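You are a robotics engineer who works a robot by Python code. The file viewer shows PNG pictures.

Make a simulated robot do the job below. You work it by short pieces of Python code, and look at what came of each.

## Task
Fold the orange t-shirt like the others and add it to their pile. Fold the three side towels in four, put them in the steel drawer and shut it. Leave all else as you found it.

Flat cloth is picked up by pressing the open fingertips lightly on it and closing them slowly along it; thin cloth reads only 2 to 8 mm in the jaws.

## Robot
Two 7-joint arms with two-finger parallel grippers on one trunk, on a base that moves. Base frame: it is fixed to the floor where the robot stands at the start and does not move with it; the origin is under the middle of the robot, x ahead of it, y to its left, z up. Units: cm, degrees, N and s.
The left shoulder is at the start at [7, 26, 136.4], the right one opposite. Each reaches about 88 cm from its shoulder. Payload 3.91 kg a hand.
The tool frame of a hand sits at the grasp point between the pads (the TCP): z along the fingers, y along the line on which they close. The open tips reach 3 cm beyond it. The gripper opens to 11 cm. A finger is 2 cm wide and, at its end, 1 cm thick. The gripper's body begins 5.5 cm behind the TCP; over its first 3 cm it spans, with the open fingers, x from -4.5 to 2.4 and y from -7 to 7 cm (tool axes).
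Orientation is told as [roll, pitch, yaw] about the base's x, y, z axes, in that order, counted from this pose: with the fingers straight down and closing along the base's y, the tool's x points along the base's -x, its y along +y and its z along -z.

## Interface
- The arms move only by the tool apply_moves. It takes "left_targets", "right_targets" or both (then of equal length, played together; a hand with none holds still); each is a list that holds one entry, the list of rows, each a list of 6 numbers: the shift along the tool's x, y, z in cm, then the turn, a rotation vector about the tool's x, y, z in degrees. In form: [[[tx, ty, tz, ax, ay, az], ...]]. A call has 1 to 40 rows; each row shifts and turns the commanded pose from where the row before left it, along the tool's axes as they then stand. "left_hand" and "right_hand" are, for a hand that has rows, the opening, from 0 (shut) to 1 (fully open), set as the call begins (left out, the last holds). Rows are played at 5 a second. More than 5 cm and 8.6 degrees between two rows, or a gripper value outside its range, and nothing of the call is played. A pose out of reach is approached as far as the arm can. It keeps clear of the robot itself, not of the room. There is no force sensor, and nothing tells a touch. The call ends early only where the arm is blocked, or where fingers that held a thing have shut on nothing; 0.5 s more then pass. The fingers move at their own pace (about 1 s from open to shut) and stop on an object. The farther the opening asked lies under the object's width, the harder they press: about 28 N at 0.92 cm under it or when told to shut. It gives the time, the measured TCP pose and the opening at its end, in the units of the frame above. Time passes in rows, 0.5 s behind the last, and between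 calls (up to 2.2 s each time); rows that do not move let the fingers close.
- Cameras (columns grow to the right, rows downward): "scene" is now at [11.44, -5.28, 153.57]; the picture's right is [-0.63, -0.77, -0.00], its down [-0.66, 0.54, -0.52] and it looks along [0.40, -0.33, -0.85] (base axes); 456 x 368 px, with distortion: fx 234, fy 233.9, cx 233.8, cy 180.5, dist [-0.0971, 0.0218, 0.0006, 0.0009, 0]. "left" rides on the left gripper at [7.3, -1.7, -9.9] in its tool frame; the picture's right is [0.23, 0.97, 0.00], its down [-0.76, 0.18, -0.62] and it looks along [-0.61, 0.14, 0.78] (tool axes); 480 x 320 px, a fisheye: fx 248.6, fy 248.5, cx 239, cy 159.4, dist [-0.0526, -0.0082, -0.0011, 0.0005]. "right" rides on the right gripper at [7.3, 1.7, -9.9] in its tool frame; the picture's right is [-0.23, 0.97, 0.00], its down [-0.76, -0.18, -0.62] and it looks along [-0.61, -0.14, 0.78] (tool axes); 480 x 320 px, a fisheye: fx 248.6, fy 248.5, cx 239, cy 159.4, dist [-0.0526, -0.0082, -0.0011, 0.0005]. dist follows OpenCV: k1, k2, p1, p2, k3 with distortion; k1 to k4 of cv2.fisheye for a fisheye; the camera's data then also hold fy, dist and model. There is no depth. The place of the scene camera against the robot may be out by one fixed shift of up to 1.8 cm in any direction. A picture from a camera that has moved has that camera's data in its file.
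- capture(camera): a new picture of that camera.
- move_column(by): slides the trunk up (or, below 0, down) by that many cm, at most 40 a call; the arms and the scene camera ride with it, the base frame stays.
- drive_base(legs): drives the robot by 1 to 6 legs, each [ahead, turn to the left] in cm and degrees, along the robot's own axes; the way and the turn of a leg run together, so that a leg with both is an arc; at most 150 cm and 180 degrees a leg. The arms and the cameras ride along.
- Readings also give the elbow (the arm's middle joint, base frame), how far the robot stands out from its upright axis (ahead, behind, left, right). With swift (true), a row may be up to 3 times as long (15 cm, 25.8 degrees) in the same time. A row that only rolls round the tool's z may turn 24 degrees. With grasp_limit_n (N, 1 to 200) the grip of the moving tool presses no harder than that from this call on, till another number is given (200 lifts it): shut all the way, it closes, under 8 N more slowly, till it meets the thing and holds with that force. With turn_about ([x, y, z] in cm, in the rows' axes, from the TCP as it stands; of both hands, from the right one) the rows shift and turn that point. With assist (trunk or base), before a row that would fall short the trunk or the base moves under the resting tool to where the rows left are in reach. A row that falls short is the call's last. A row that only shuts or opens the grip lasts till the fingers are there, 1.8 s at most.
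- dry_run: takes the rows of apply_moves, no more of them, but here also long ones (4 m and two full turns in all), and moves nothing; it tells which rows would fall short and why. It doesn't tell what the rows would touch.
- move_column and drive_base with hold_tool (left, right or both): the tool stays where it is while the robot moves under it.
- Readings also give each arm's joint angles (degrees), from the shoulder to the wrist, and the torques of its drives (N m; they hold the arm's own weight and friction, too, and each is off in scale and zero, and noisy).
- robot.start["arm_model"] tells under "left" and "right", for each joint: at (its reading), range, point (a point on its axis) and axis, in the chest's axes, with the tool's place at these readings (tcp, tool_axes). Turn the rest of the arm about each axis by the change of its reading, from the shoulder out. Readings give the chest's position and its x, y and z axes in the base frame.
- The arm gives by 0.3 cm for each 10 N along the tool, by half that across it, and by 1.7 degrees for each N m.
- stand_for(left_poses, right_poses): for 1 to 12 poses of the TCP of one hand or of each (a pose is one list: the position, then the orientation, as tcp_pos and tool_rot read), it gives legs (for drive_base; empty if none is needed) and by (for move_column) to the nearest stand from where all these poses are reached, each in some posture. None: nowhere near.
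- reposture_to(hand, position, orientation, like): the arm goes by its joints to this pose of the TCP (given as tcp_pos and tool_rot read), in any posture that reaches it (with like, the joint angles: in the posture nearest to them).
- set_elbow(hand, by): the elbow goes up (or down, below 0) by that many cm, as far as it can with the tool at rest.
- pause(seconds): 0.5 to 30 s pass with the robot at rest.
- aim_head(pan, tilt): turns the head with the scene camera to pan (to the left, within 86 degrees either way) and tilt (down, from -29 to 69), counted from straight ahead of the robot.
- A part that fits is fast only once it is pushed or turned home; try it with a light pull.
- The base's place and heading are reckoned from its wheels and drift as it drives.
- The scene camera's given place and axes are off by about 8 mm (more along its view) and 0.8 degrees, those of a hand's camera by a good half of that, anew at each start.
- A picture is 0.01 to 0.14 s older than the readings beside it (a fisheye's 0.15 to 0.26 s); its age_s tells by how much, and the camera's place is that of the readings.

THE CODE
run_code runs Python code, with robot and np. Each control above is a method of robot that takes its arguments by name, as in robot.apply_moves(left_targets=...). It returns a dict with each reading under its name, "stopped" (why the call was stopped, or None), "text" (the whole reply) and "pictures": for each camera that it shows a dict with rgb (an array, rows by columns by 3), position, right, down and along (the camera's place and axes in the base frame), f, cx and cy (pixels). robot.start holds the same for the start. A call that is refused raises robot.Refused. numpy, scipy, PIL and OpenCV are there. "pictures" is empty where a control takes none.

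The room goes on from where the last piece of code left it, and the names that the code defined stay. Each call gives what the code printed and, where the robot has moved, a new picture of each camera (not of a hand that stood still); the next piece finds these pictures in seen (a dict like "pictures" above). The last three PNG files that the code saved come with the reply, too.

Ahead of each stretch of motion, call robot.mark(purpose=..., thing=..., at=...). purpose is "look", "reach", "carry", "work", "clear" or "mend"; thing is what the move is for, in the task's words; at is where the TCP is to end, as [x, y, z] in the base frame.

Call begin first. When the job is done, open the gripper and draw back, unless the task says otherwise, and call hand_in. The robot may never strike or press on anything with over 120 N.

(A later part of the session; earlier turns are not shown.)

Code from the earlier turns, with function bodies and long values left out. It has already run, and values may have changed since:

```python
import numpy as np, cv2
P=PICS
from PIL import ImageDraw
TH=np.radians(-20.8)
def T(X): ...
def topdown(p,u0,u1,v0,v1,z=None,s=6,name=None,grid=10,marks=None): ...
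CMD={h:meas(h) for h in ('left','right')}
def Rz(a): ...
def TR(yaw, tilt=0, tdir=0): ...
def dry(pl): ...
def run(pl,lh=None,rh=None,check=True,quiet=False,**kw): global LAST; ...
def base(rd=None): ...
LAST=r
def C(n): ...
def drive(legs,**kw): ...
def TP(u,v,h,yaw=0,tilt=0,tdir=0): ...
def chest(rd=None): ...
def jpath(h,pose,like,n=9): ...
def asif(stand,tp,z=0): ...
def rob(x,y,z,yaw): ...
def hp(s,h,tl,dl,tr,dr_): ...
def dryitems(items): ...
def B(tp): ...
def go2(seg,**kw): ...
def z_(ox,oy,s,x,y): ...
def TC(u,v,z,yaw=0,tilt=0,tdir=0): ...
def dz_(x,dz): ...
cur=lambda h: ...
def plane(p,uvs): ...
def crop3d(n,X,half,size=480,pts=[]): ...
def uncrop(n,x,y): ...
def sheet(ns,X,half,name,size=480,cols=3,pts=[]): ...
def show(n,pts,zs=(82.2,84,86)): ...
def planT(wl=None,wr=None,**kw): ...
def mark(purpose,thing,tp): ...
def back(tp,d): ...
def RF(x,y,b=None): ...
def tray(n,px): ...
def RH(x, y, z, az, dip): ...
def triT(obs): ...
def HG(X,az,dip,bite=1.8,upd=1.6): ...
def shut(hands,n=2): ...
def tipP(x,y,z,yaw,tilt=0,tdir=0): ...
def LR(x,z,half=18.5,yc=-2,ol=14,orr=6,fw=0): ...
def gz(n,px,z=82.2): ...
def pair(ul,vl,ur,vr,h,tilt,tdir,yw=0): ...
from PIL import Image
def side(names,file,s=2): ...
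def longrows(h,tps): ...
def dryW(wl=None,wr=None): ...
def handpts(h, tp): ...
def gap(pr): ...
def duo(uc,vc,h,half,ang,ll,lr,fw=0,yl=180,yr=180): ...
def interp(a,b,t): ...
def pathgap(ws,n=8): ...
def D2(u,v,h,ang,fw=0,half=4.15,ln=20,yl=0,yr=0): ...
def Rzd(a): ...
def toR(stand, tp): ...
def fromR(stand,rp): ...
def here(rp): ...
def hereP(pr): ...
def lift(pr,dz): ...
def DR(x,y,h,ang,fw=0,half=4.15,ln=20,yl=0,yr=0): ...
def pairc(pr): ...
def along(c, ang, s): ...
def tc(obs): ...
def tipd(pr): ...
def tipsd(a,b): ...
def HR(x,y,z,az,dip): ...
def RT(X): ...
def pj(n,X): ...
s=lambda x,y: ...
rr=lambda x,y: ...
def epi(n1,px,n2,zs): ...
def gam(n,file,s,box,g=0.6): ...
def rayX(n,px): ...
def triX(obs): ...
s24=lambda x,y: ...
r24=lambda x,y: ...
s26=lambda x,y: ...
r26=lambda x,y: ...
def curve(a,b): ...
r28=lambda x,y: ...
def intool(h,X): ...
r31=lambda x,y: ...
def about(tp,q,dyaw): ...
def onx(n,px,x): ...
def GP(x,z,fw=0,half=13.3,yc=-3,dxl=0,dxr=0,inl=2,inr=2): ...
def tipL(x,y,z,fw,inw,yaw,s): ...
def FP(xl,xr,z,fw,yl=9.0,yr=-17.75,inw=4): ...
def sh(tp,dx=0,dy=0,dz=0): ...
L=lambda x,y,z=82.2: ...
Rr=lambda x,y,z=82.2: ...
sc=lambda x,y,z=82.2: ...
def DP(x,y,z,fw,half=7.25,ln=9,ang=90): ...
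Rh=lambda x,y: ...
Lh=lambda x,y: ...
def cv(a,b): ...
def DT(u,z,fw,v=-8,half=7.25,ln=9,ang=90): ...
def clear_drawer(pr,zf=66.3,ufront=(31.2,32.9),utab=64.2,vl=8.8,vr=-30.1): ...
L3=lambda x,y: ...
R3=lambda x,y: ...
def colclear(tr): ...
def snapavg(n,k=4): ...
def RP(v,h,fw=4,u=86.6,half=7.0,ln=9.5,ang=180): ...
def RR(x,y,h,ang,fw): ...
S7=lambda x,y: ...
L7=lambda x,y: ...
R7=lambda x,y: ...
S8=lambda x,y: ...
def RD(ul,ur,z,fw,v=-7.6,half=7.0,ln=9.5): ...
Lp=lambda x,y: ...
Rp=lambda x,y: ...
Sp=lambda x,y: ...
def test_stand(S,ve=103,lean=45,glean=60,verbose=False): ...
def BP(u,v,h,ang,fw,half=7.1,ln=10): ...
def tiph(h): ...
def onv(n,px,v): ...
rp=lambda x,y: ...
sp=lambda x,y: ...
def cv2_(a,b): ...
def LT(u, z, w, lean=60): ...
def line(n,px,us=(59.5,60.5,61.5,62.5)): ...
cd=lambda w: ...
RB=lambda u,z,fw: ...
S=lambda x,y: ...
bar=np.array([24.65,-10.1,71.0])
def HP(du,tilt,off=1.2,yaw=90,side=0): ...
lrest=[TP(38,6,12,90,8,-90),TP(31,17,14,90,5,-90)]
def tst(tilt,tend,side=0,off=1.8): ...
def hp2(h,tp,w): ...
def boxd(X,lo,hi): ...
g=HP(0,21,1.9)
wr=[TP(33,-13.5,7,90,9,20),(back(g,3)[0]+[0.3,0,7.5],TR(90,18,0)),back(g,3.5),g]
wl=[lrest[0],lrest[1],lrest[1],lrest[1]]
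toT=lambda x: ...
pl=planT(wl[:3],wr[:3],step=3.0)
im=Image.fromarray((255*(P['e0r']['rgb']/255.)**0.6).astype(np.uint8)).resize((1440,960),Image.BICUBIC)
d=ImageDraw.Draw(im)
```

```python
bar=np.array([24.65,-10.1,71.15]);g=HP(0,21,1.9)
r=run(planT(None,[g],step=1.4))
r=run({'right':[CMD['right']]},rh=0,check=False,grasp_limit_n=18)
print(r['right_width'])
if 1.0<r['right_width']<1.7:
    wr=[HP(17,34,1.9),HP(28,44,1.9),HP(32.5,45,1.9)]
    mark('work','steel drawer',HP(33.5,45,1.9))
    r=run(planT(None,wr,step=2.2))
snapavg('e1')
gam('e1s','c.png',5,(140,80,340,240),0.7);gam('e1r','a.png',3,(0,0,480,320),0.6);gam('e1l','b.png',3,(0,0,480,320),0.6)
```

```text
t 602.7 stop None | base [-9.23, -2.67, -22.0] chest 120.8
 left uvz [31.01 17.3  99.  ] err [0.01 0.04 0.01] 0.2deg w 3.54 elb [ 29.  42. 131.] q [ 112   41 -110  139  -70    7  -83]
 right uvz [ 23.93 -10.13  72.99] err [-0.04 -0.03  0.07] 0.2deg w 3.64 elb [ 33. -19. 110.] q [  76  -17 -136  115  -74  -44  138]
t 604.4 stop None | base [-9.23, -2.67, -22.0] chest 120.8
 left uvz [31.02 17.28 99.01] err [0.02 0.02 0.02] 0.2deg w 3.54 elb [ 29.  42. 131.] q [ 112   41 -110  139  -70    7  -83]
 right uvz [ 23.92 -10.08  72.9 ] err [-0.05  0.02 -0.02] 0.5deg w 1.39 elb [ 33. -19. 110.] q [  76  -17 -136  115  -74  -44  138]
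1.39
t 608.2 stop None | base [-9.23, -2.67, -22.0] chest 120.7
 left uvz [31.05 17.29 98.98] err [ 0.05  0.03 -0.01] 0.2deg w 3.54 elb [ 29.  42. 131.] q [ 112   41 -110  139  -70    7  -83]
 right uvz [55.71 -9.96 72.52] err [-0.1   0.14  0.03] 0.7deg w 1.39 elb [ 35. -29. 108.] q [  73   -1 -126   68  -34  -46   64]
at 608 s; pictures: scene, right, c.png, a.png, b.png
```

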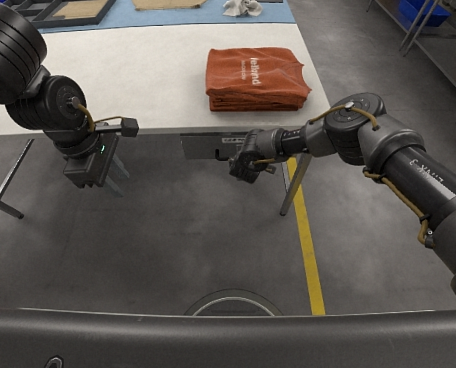

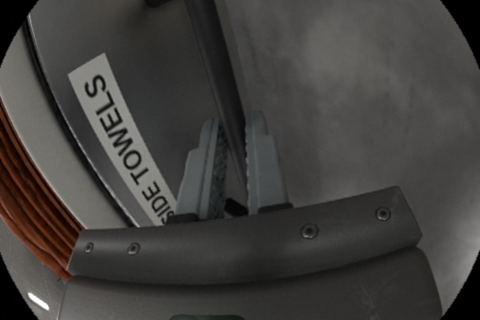

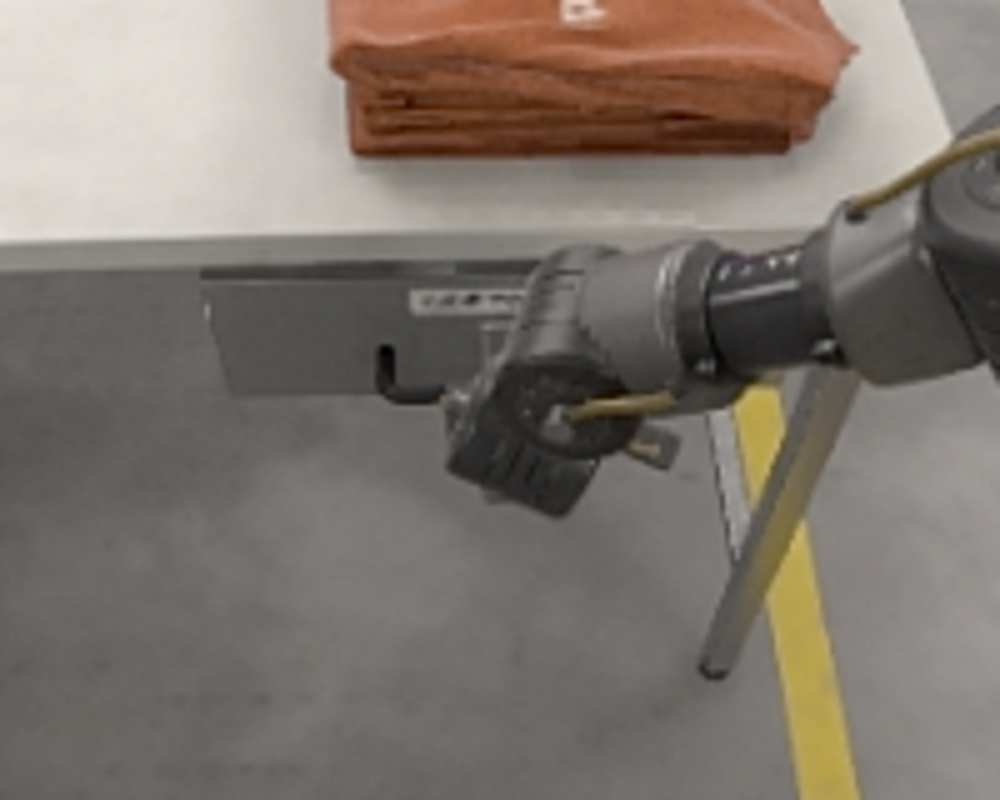

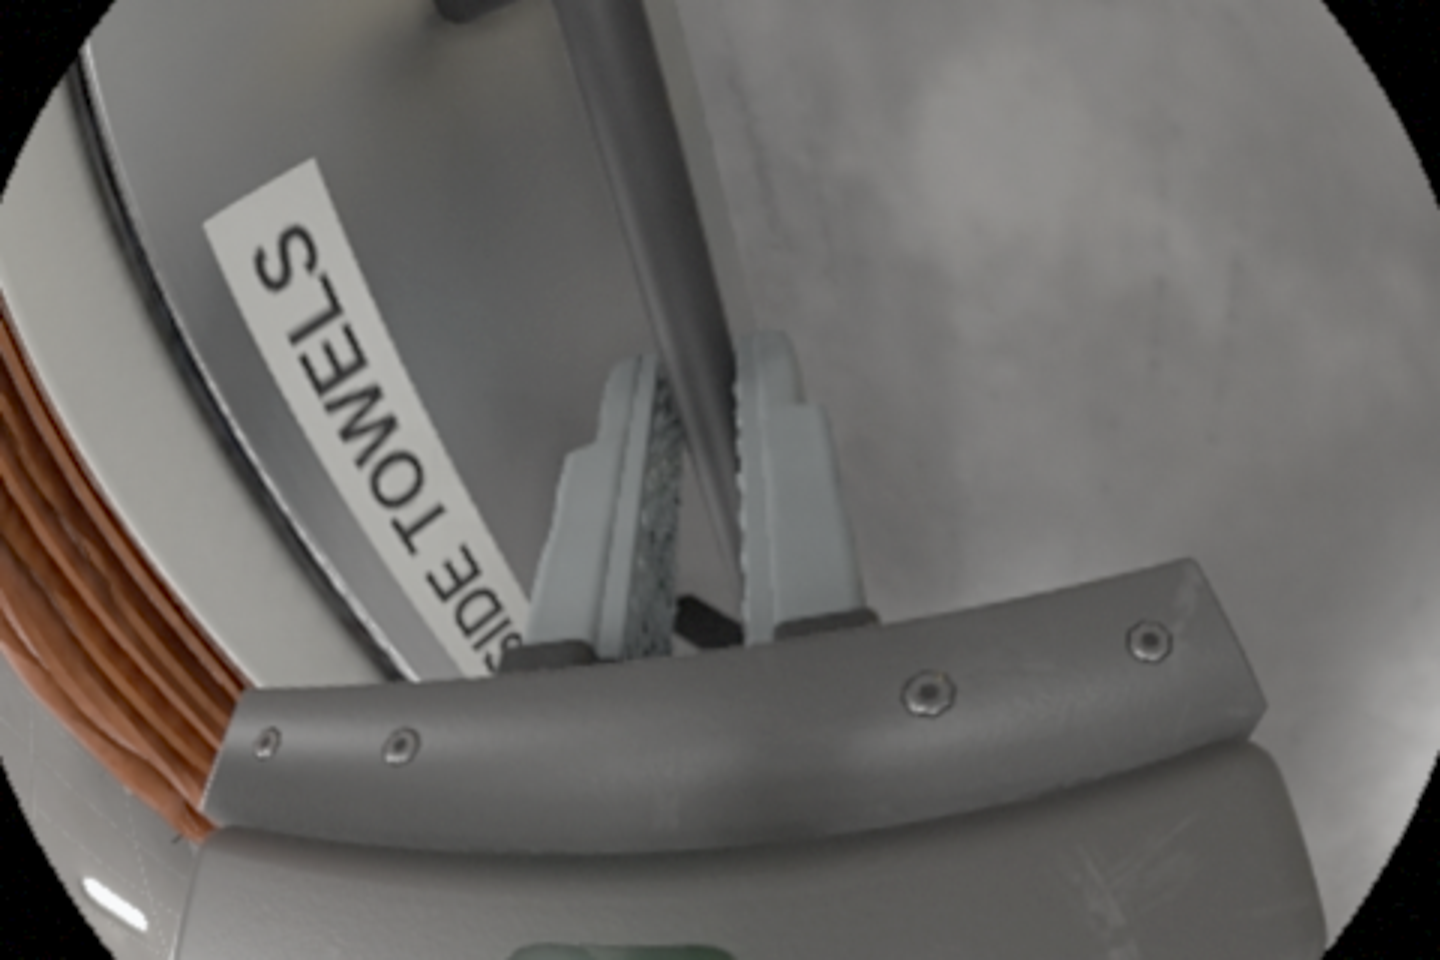

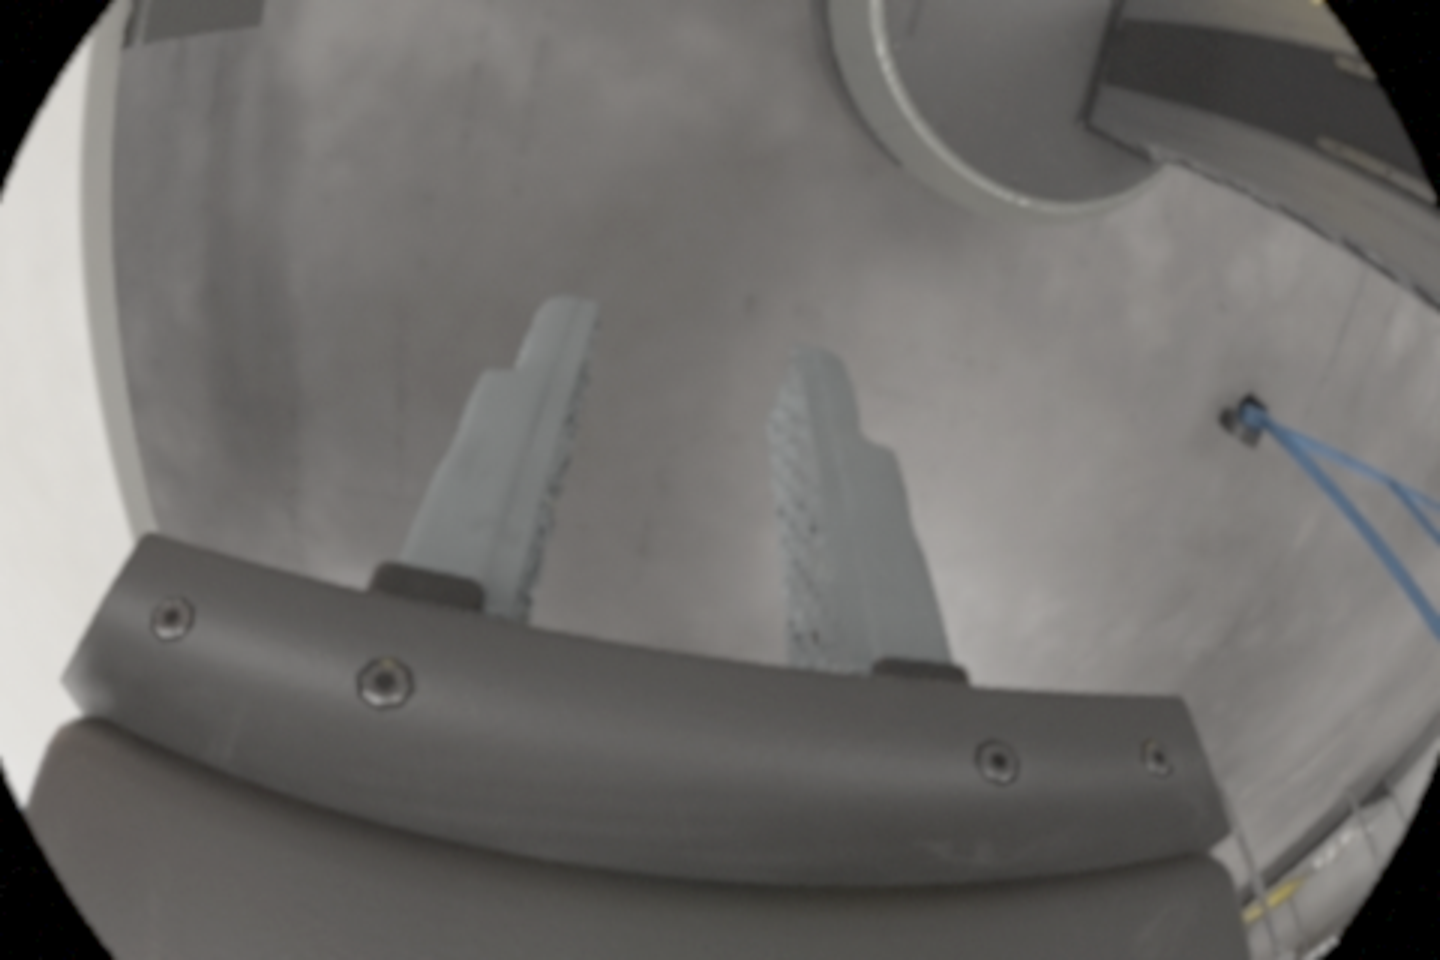

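```python
tq0=np.array(LAST['right_joint torques'])
r=run(planT(None,[HP(34.3,45,1.9)],step=0.5))
print(tq0,r['right_joint torques'])
snapavg('e2')
gam('e2s','c.png',5,(140,80,340,240),0.7);gam('e2r','a.png',3,(0,0,480,320),0.6)
```

```text
t 609.3 stop None | base [-9.24, -2.66, -22.0] chest 120.7
 left uvz [30.9  17.32 99.03] err [-0.1   0.06  0.04] 0.2deg w 3.54 elb [ 29.  42. 131.] q [ 112   41 -110  139  -70    7  -83]
 right uvz [57.09 -9.94 72.51] err [-0.51  0.16  0.02] 0.7deg w 1.39 elb [ 35. -29. 108.] q [  73   -2 -126   64  -32  -43   62]
[29.95  0.82  8.11 -4.63  0.5  -1.57  0.01] [33.38, 3.96, 7.58, -6.78, 0.64, -1.94, 0.03]
at 609 s; pictures: scene, right, c.png, a.png
```

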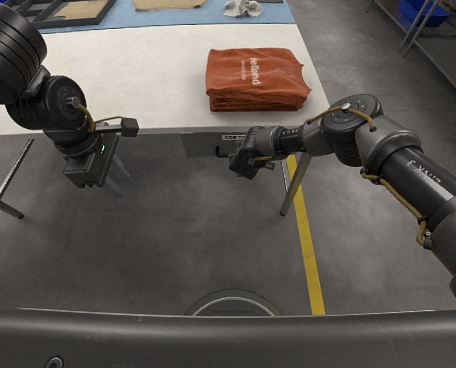

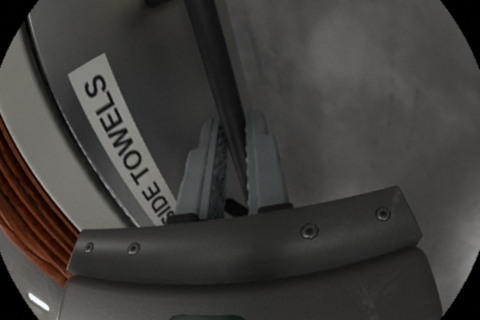

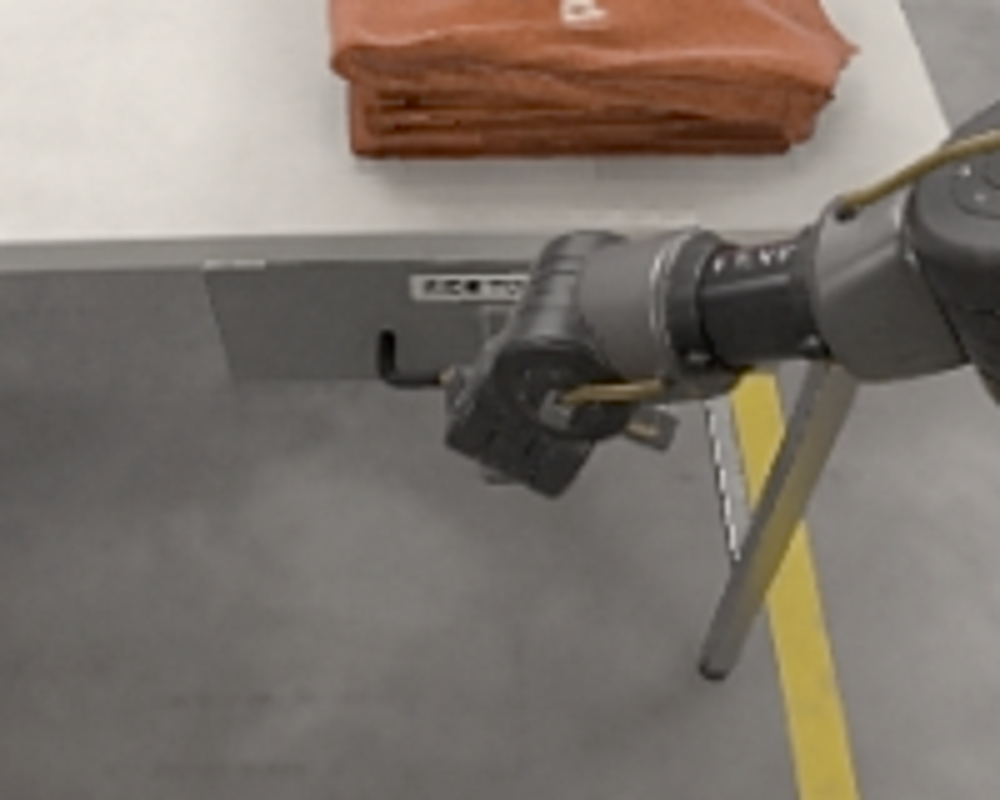

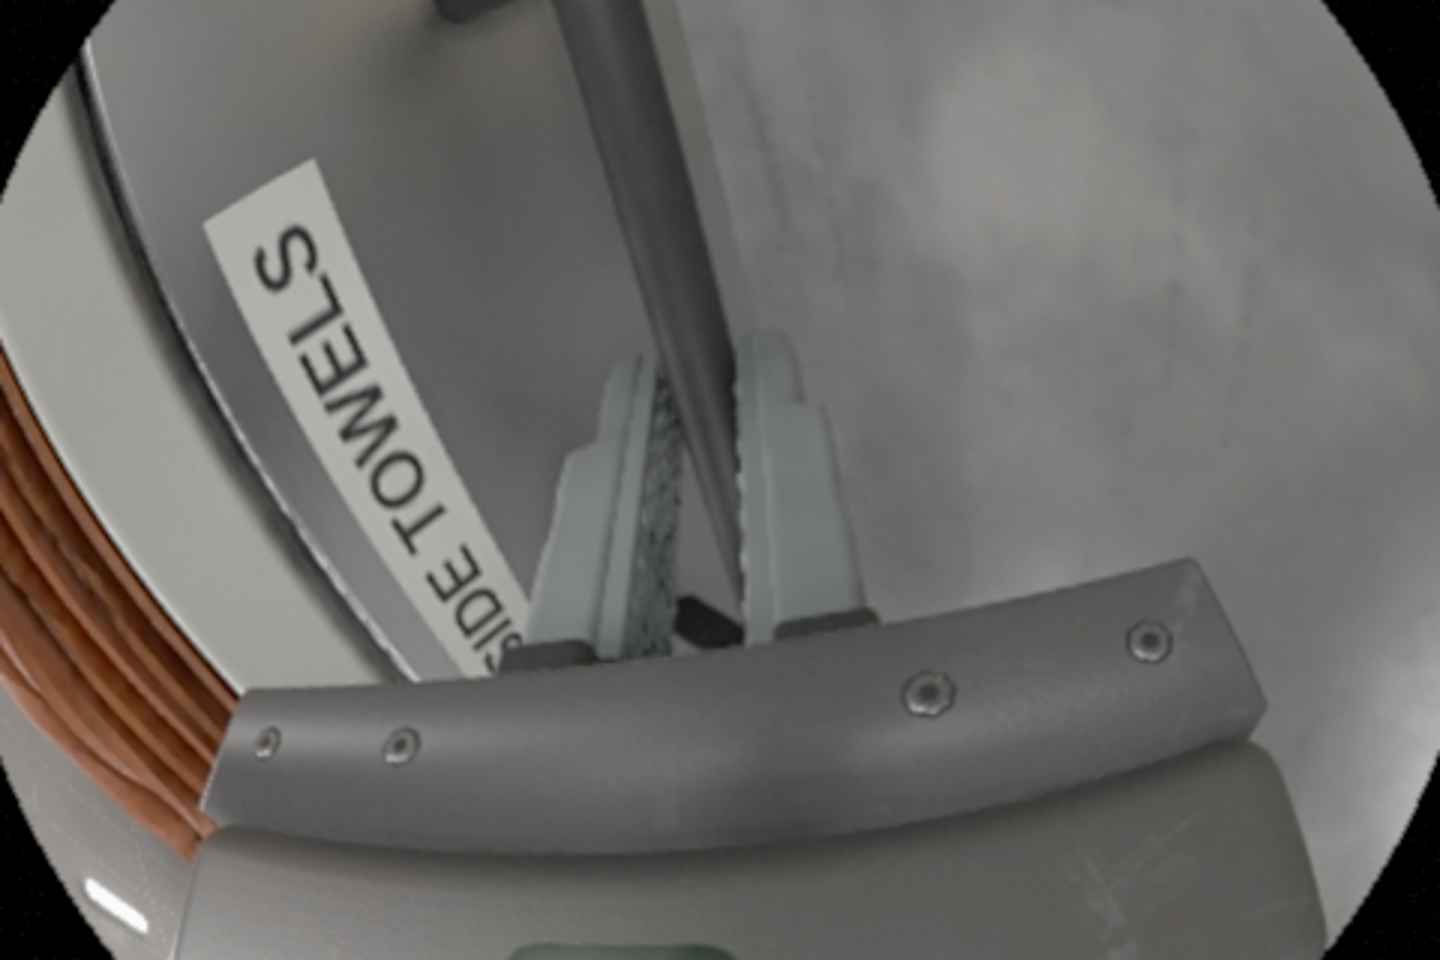

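```python
for k,p in P.items():
    rd=p.get('rd')
    if rd and k.endswith('s'):
        for h in ('left','right'):
            t=T(np.array(rd[h+'_tcp_pos']))
            if t[2]<78 and 1.3<rd[h+'_width']<1.5 or (t[2]<80 and t[0]>50 and t[1]<10):
                print(k,rd['time'],h,t.round(1),rd[h+'_width'],base(rd).round(1))
```

```text
As 154.8 right [ 50.9 -10.8  76.4] 4.96 [ 50.   29.4 -48.2]
Bs 163.7 right [ 24.6 -10.7  71.4] 1.39 [ 50.   29.4 -48.2]
e1s 608.2 right [ 55.7 -10.   72.5] 1.39 [-7.7 -5.8 -1.2]
e2s 609.3 right [57.1 -9.9 72.5] 1.39 [-7.7 -5.8 -1.2]
at 609 s; pictures: none, as the robot has not moved
```

```python
gam('Ar','a.png',3,(0,0,480,320),0.6)
topdown(C('As'),50,75,-40,20,z=78.4,s=16,name='b.png',grid=5)
topdown(C('e2s'),50,75,-40,20,z=78.4,s=16,name='c.png',grid=5)
```

```text
at 609 s; pictures: a.png, b.png, c.png
```

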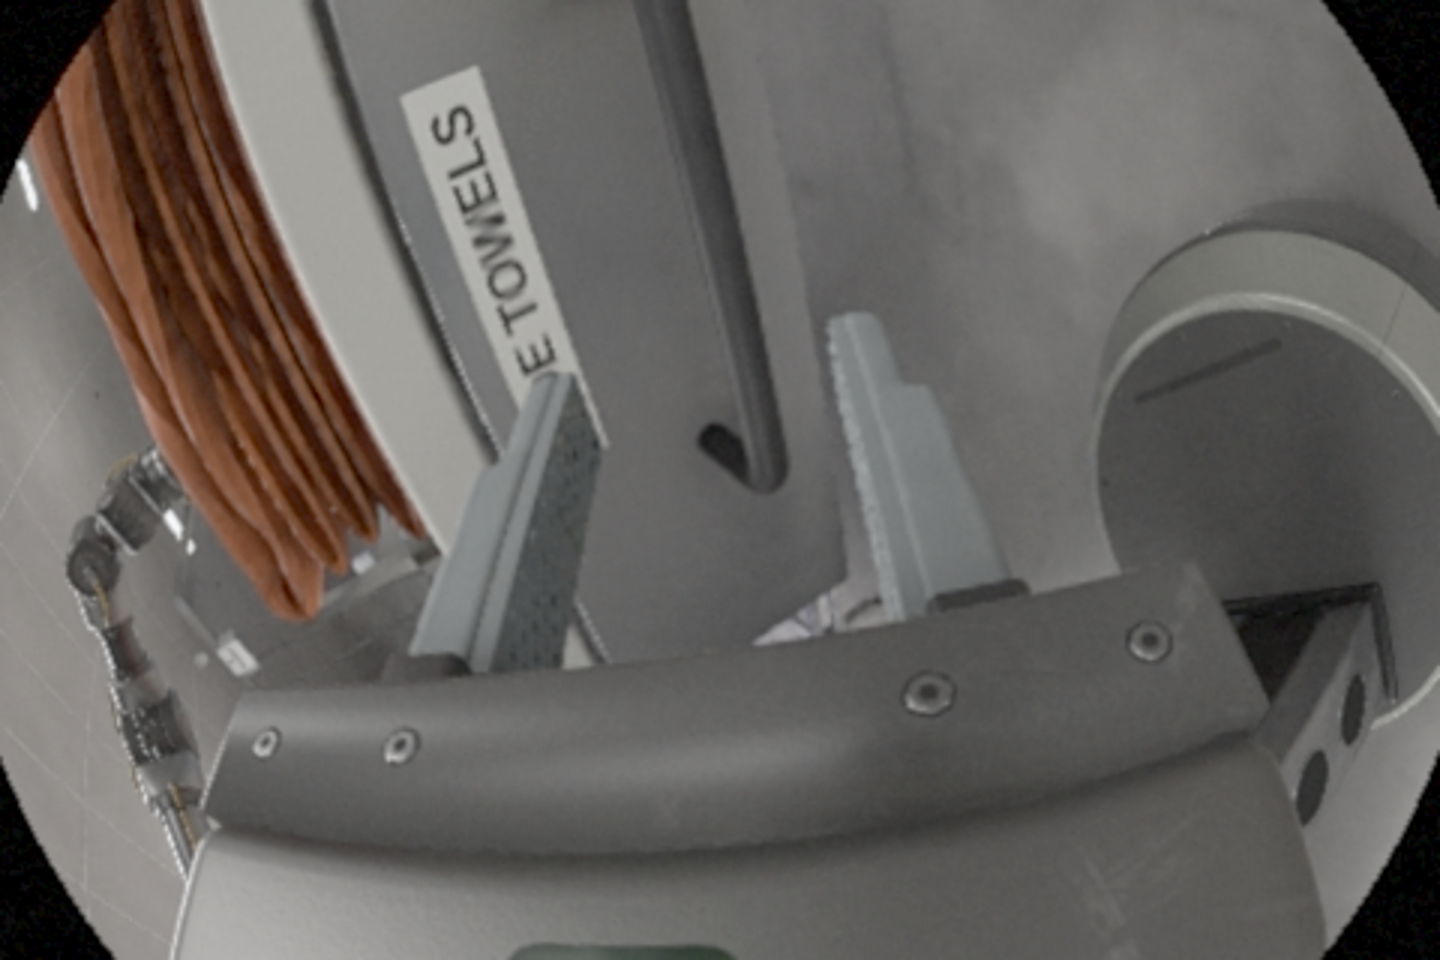

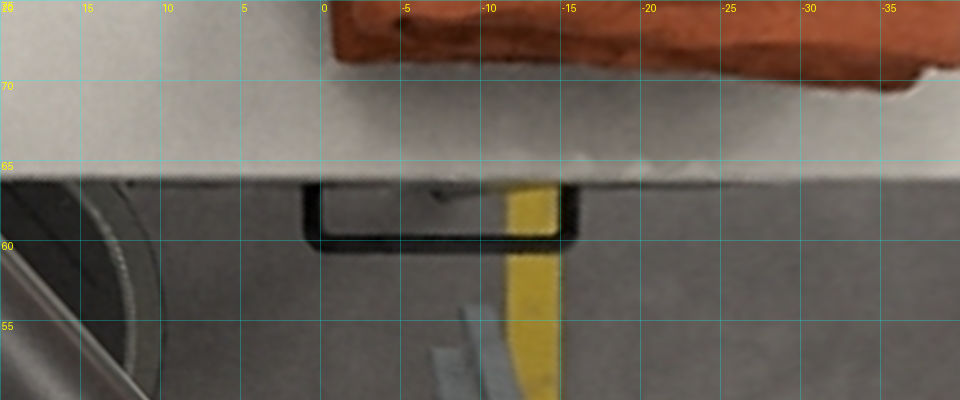

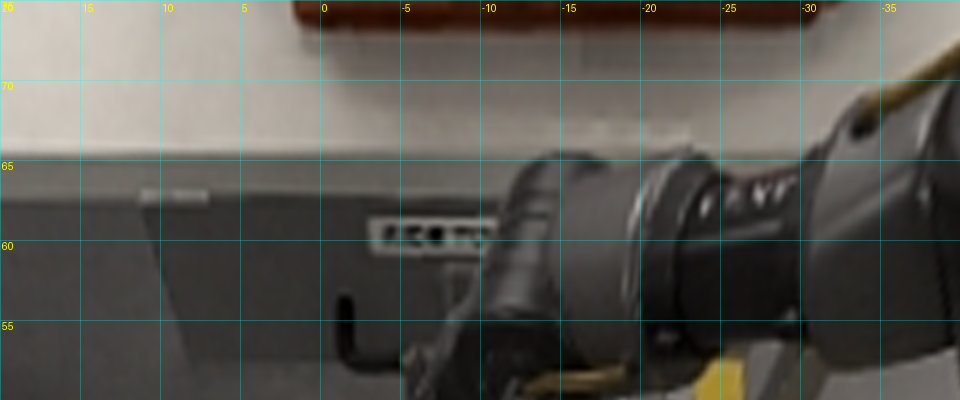

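```python
e=HP(33.8,45,1.9)
rest=TP(35,-30,10,90,8,0)
wr=[back(e,4),(back(e,11)[0]+[0,-2,0],TR(90,38,0)),rest]
print(dry(planT(None,[e]+wr,step=3)))
mark('clear','steel drawer handle',rest)
pl=planT(None,wr,step=3.2,start={'right':B(e)})
pl={'right':[B(e),B(e)]+pl['right']}
r=run(pl,rh=3.8,grasp_limit_n=200)
snapavg('e3')
gam('e3s','c.png',3,(0,0,456,310),0.8);gam('e3r','a.png',3,(0,0,480,320),0.6)
topdown(C('e3s'),50,75,-40,20,z=71.15,s=16,name='b.png',grid=5)
```

```text
every row is in reach
t 613.6 stop None | base [-9.23, -2.67, -22.0] chest 120.8
 left uvz [31.02 17.28 99.  ] err [0.02 0.02 0.01] 0.2deg w 3.54 elb [ 29.  42. 131.] q [ 112   41 -110  139  -70    7  -83]
 right uvz [ 34.49 -29.98  95.01] err [-0.09  0.02  0.04] 0.3deg w 3.77 elb [ 30. -52. 129.] q [ 107   36 -114  133  -71   -7   94]
at 614 s; pictures: scene, right, c.png, a.png, b.png
```

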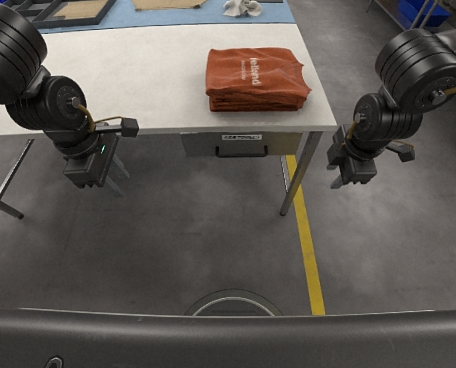

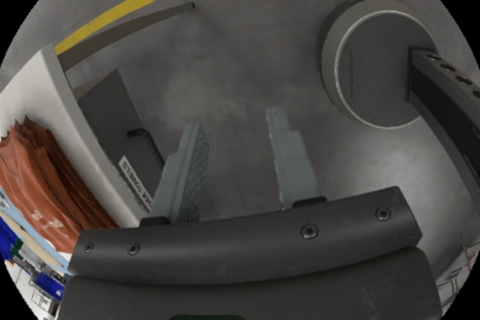

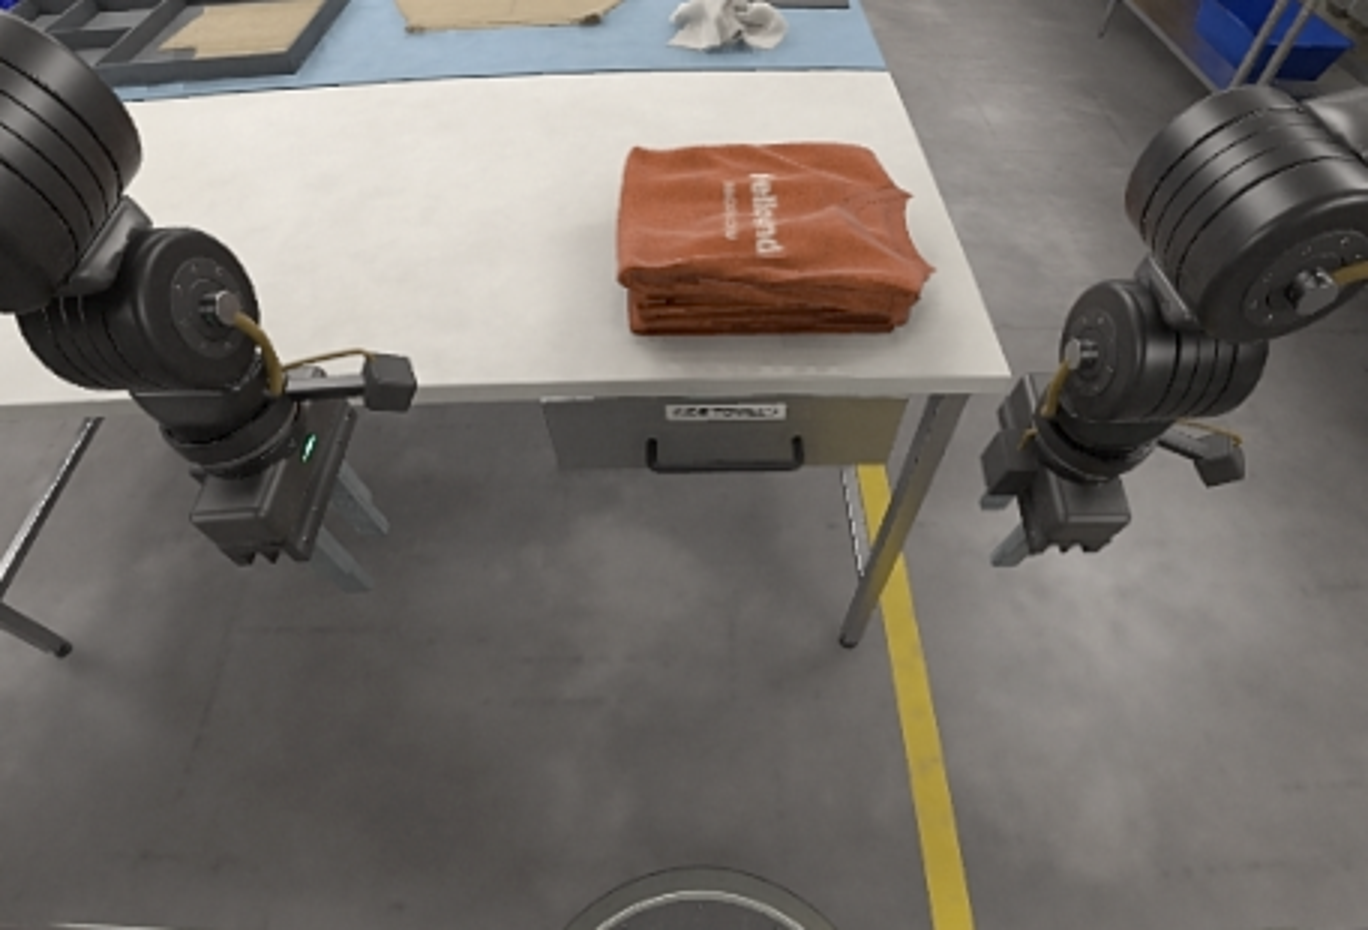

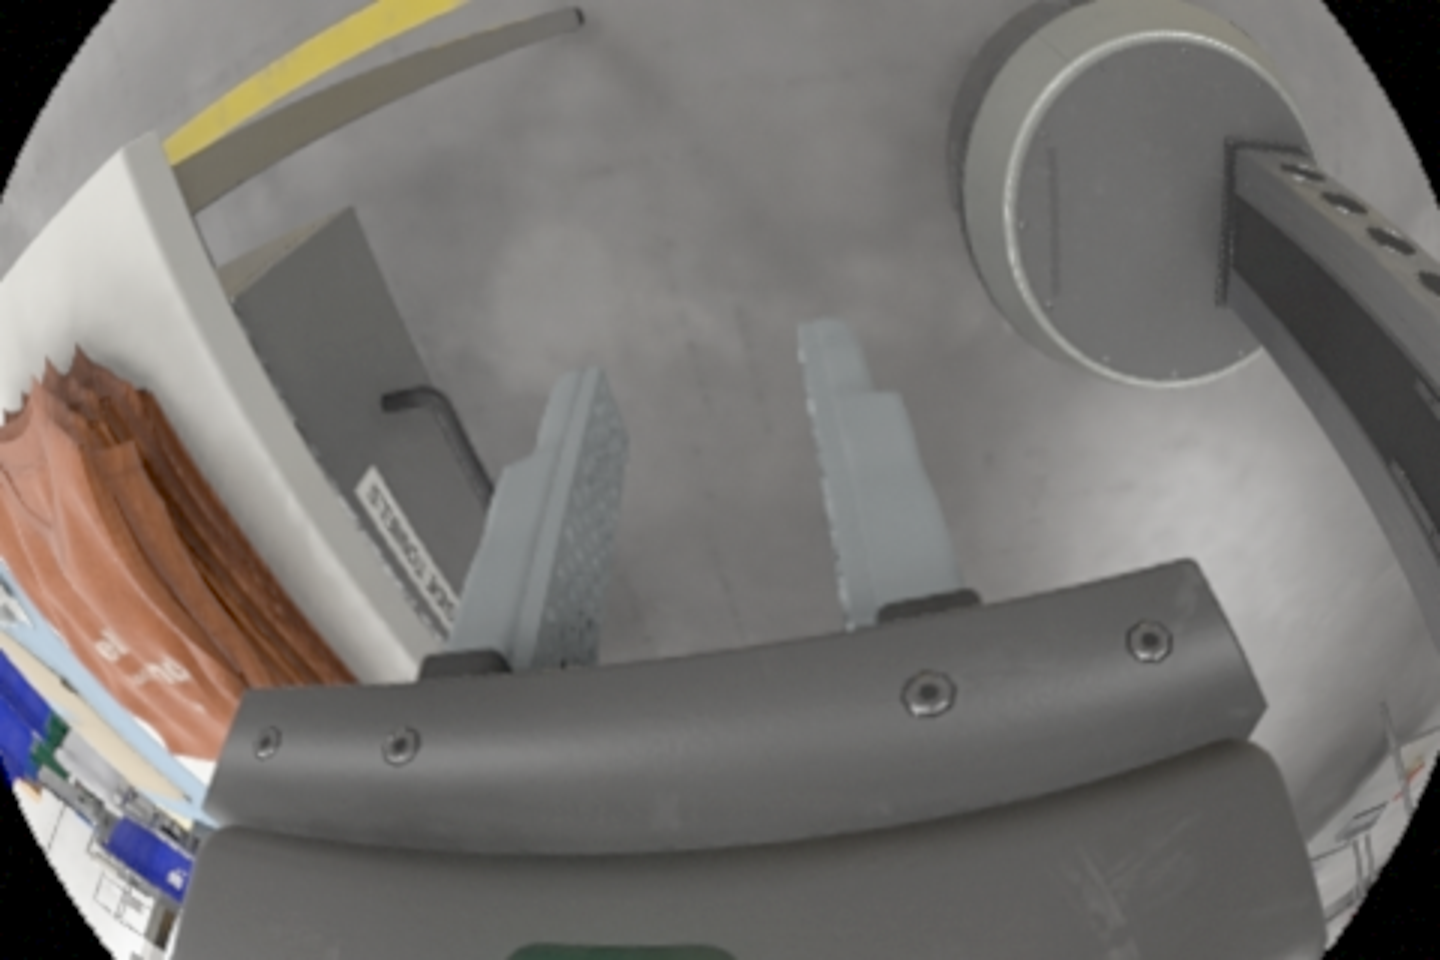

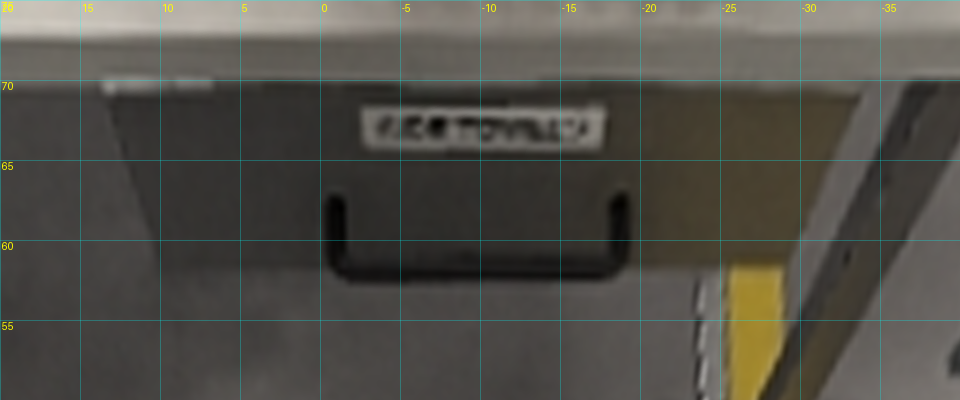

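```python
wl=[TP(28,19,15,90,5,-90)];wr=[TP(29,-31,14,90,5,90)]
mark('clear','steel drawer',wr[0])
r=run(planT(wl,wr,step=2),lh=11,rh=11)
snapavg('f9')
gam('f9s','a.png',3,(0,0,456,310),0.8)
topdown(C('f9s'),60,108,-45,12,z=89,s=14,name='b.png',grid=10)
print([gz('f9s',p,71.15).round(1) for p in [(241,155.5)]])
```

```text
t 616.3 stop None | base [-9.23, -2.67, -22.0] chest 120.8
 left uvz [28.09 19.32 99.98] err [ 0.09  0.06 -0.01] 0.3deg w 11.02 elb [ 25.  38. 143.] q [ 137   31 -147  144  -39    4  -85]
 right uvz [ 28.9  -31.32  99.01] err [-0.1  -0.06  0.02] 0.3deg w 10.95 elb [ 26. -56. 132.] q [ 114   44 -112  142  -68    6   95]
[array([58. , -9.7, 71.2])]
at 616 s; pictures: scene, right, left, a.png, b.png
```

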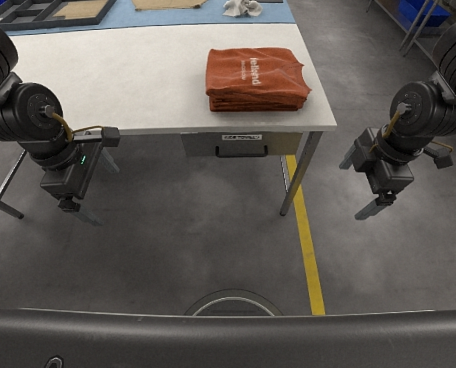

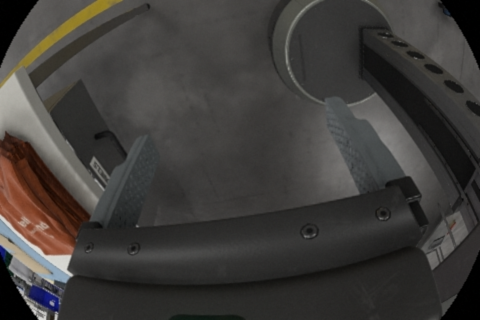

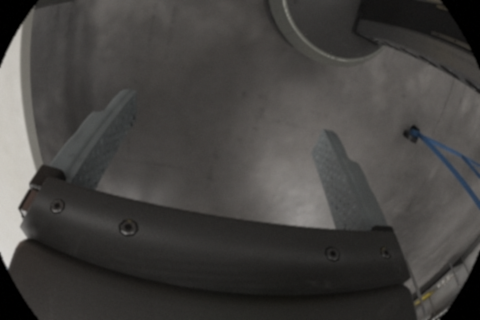

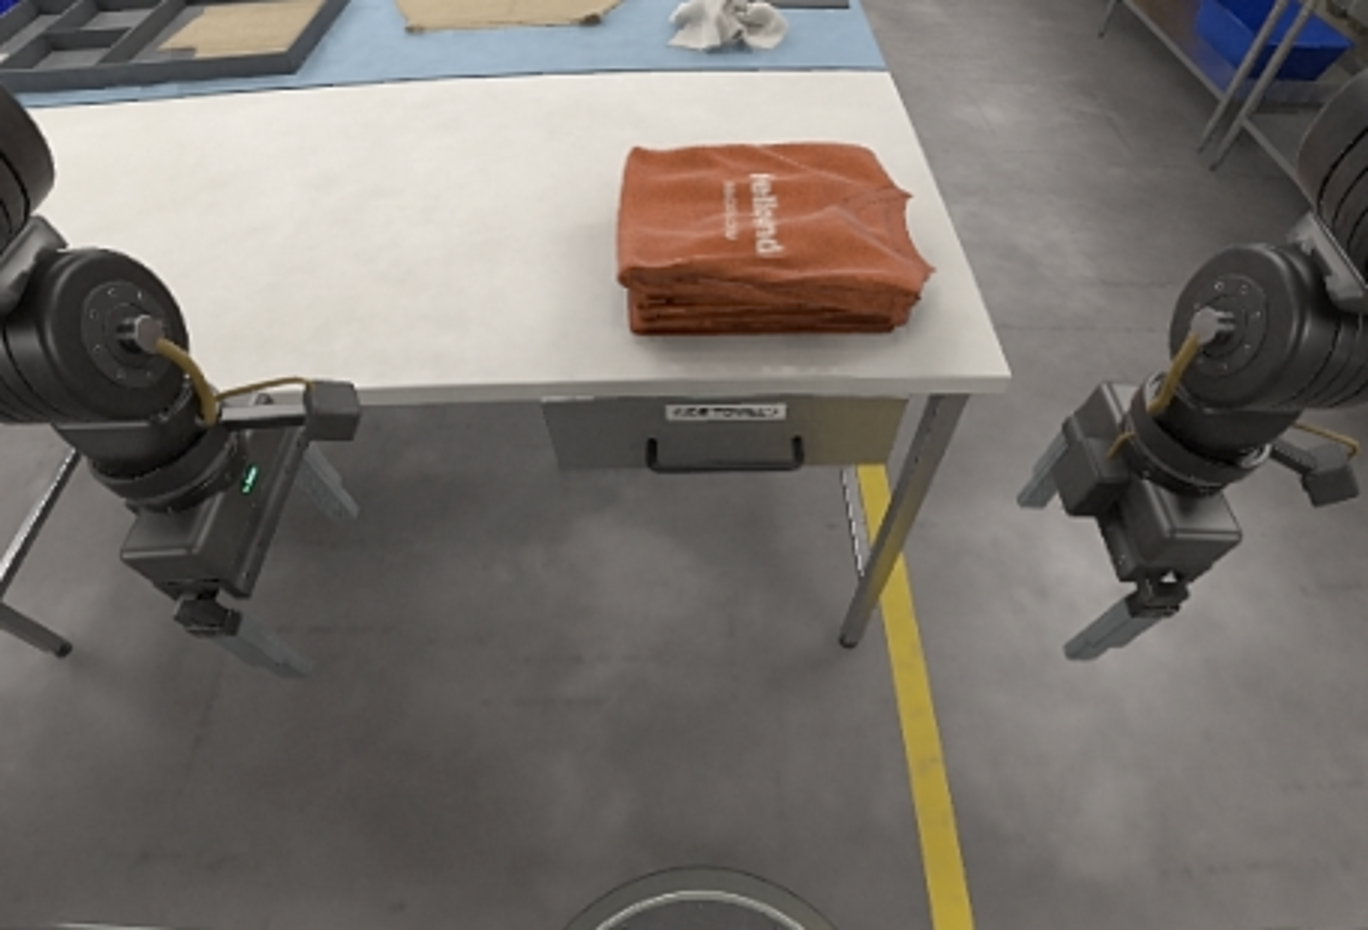

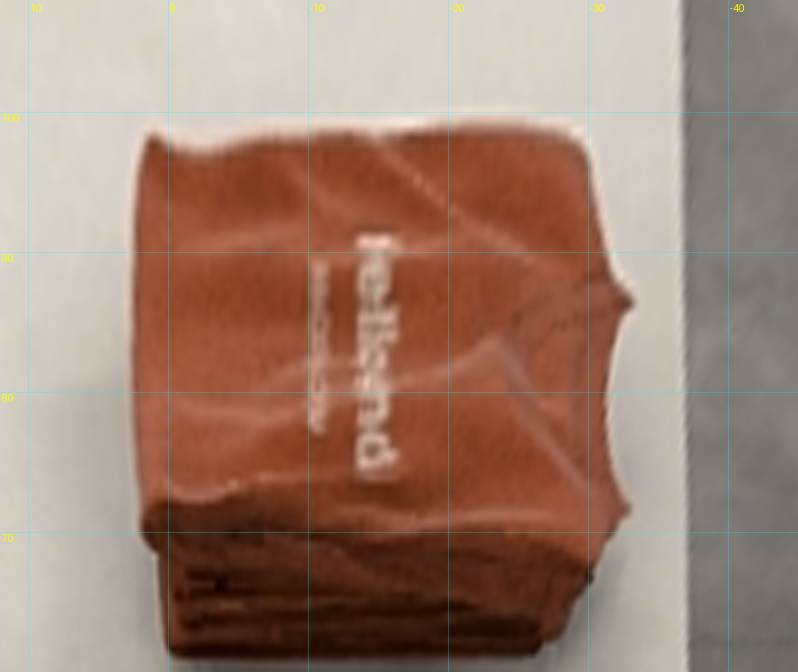

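Request:
hand_in()

```text
Handed in.
```

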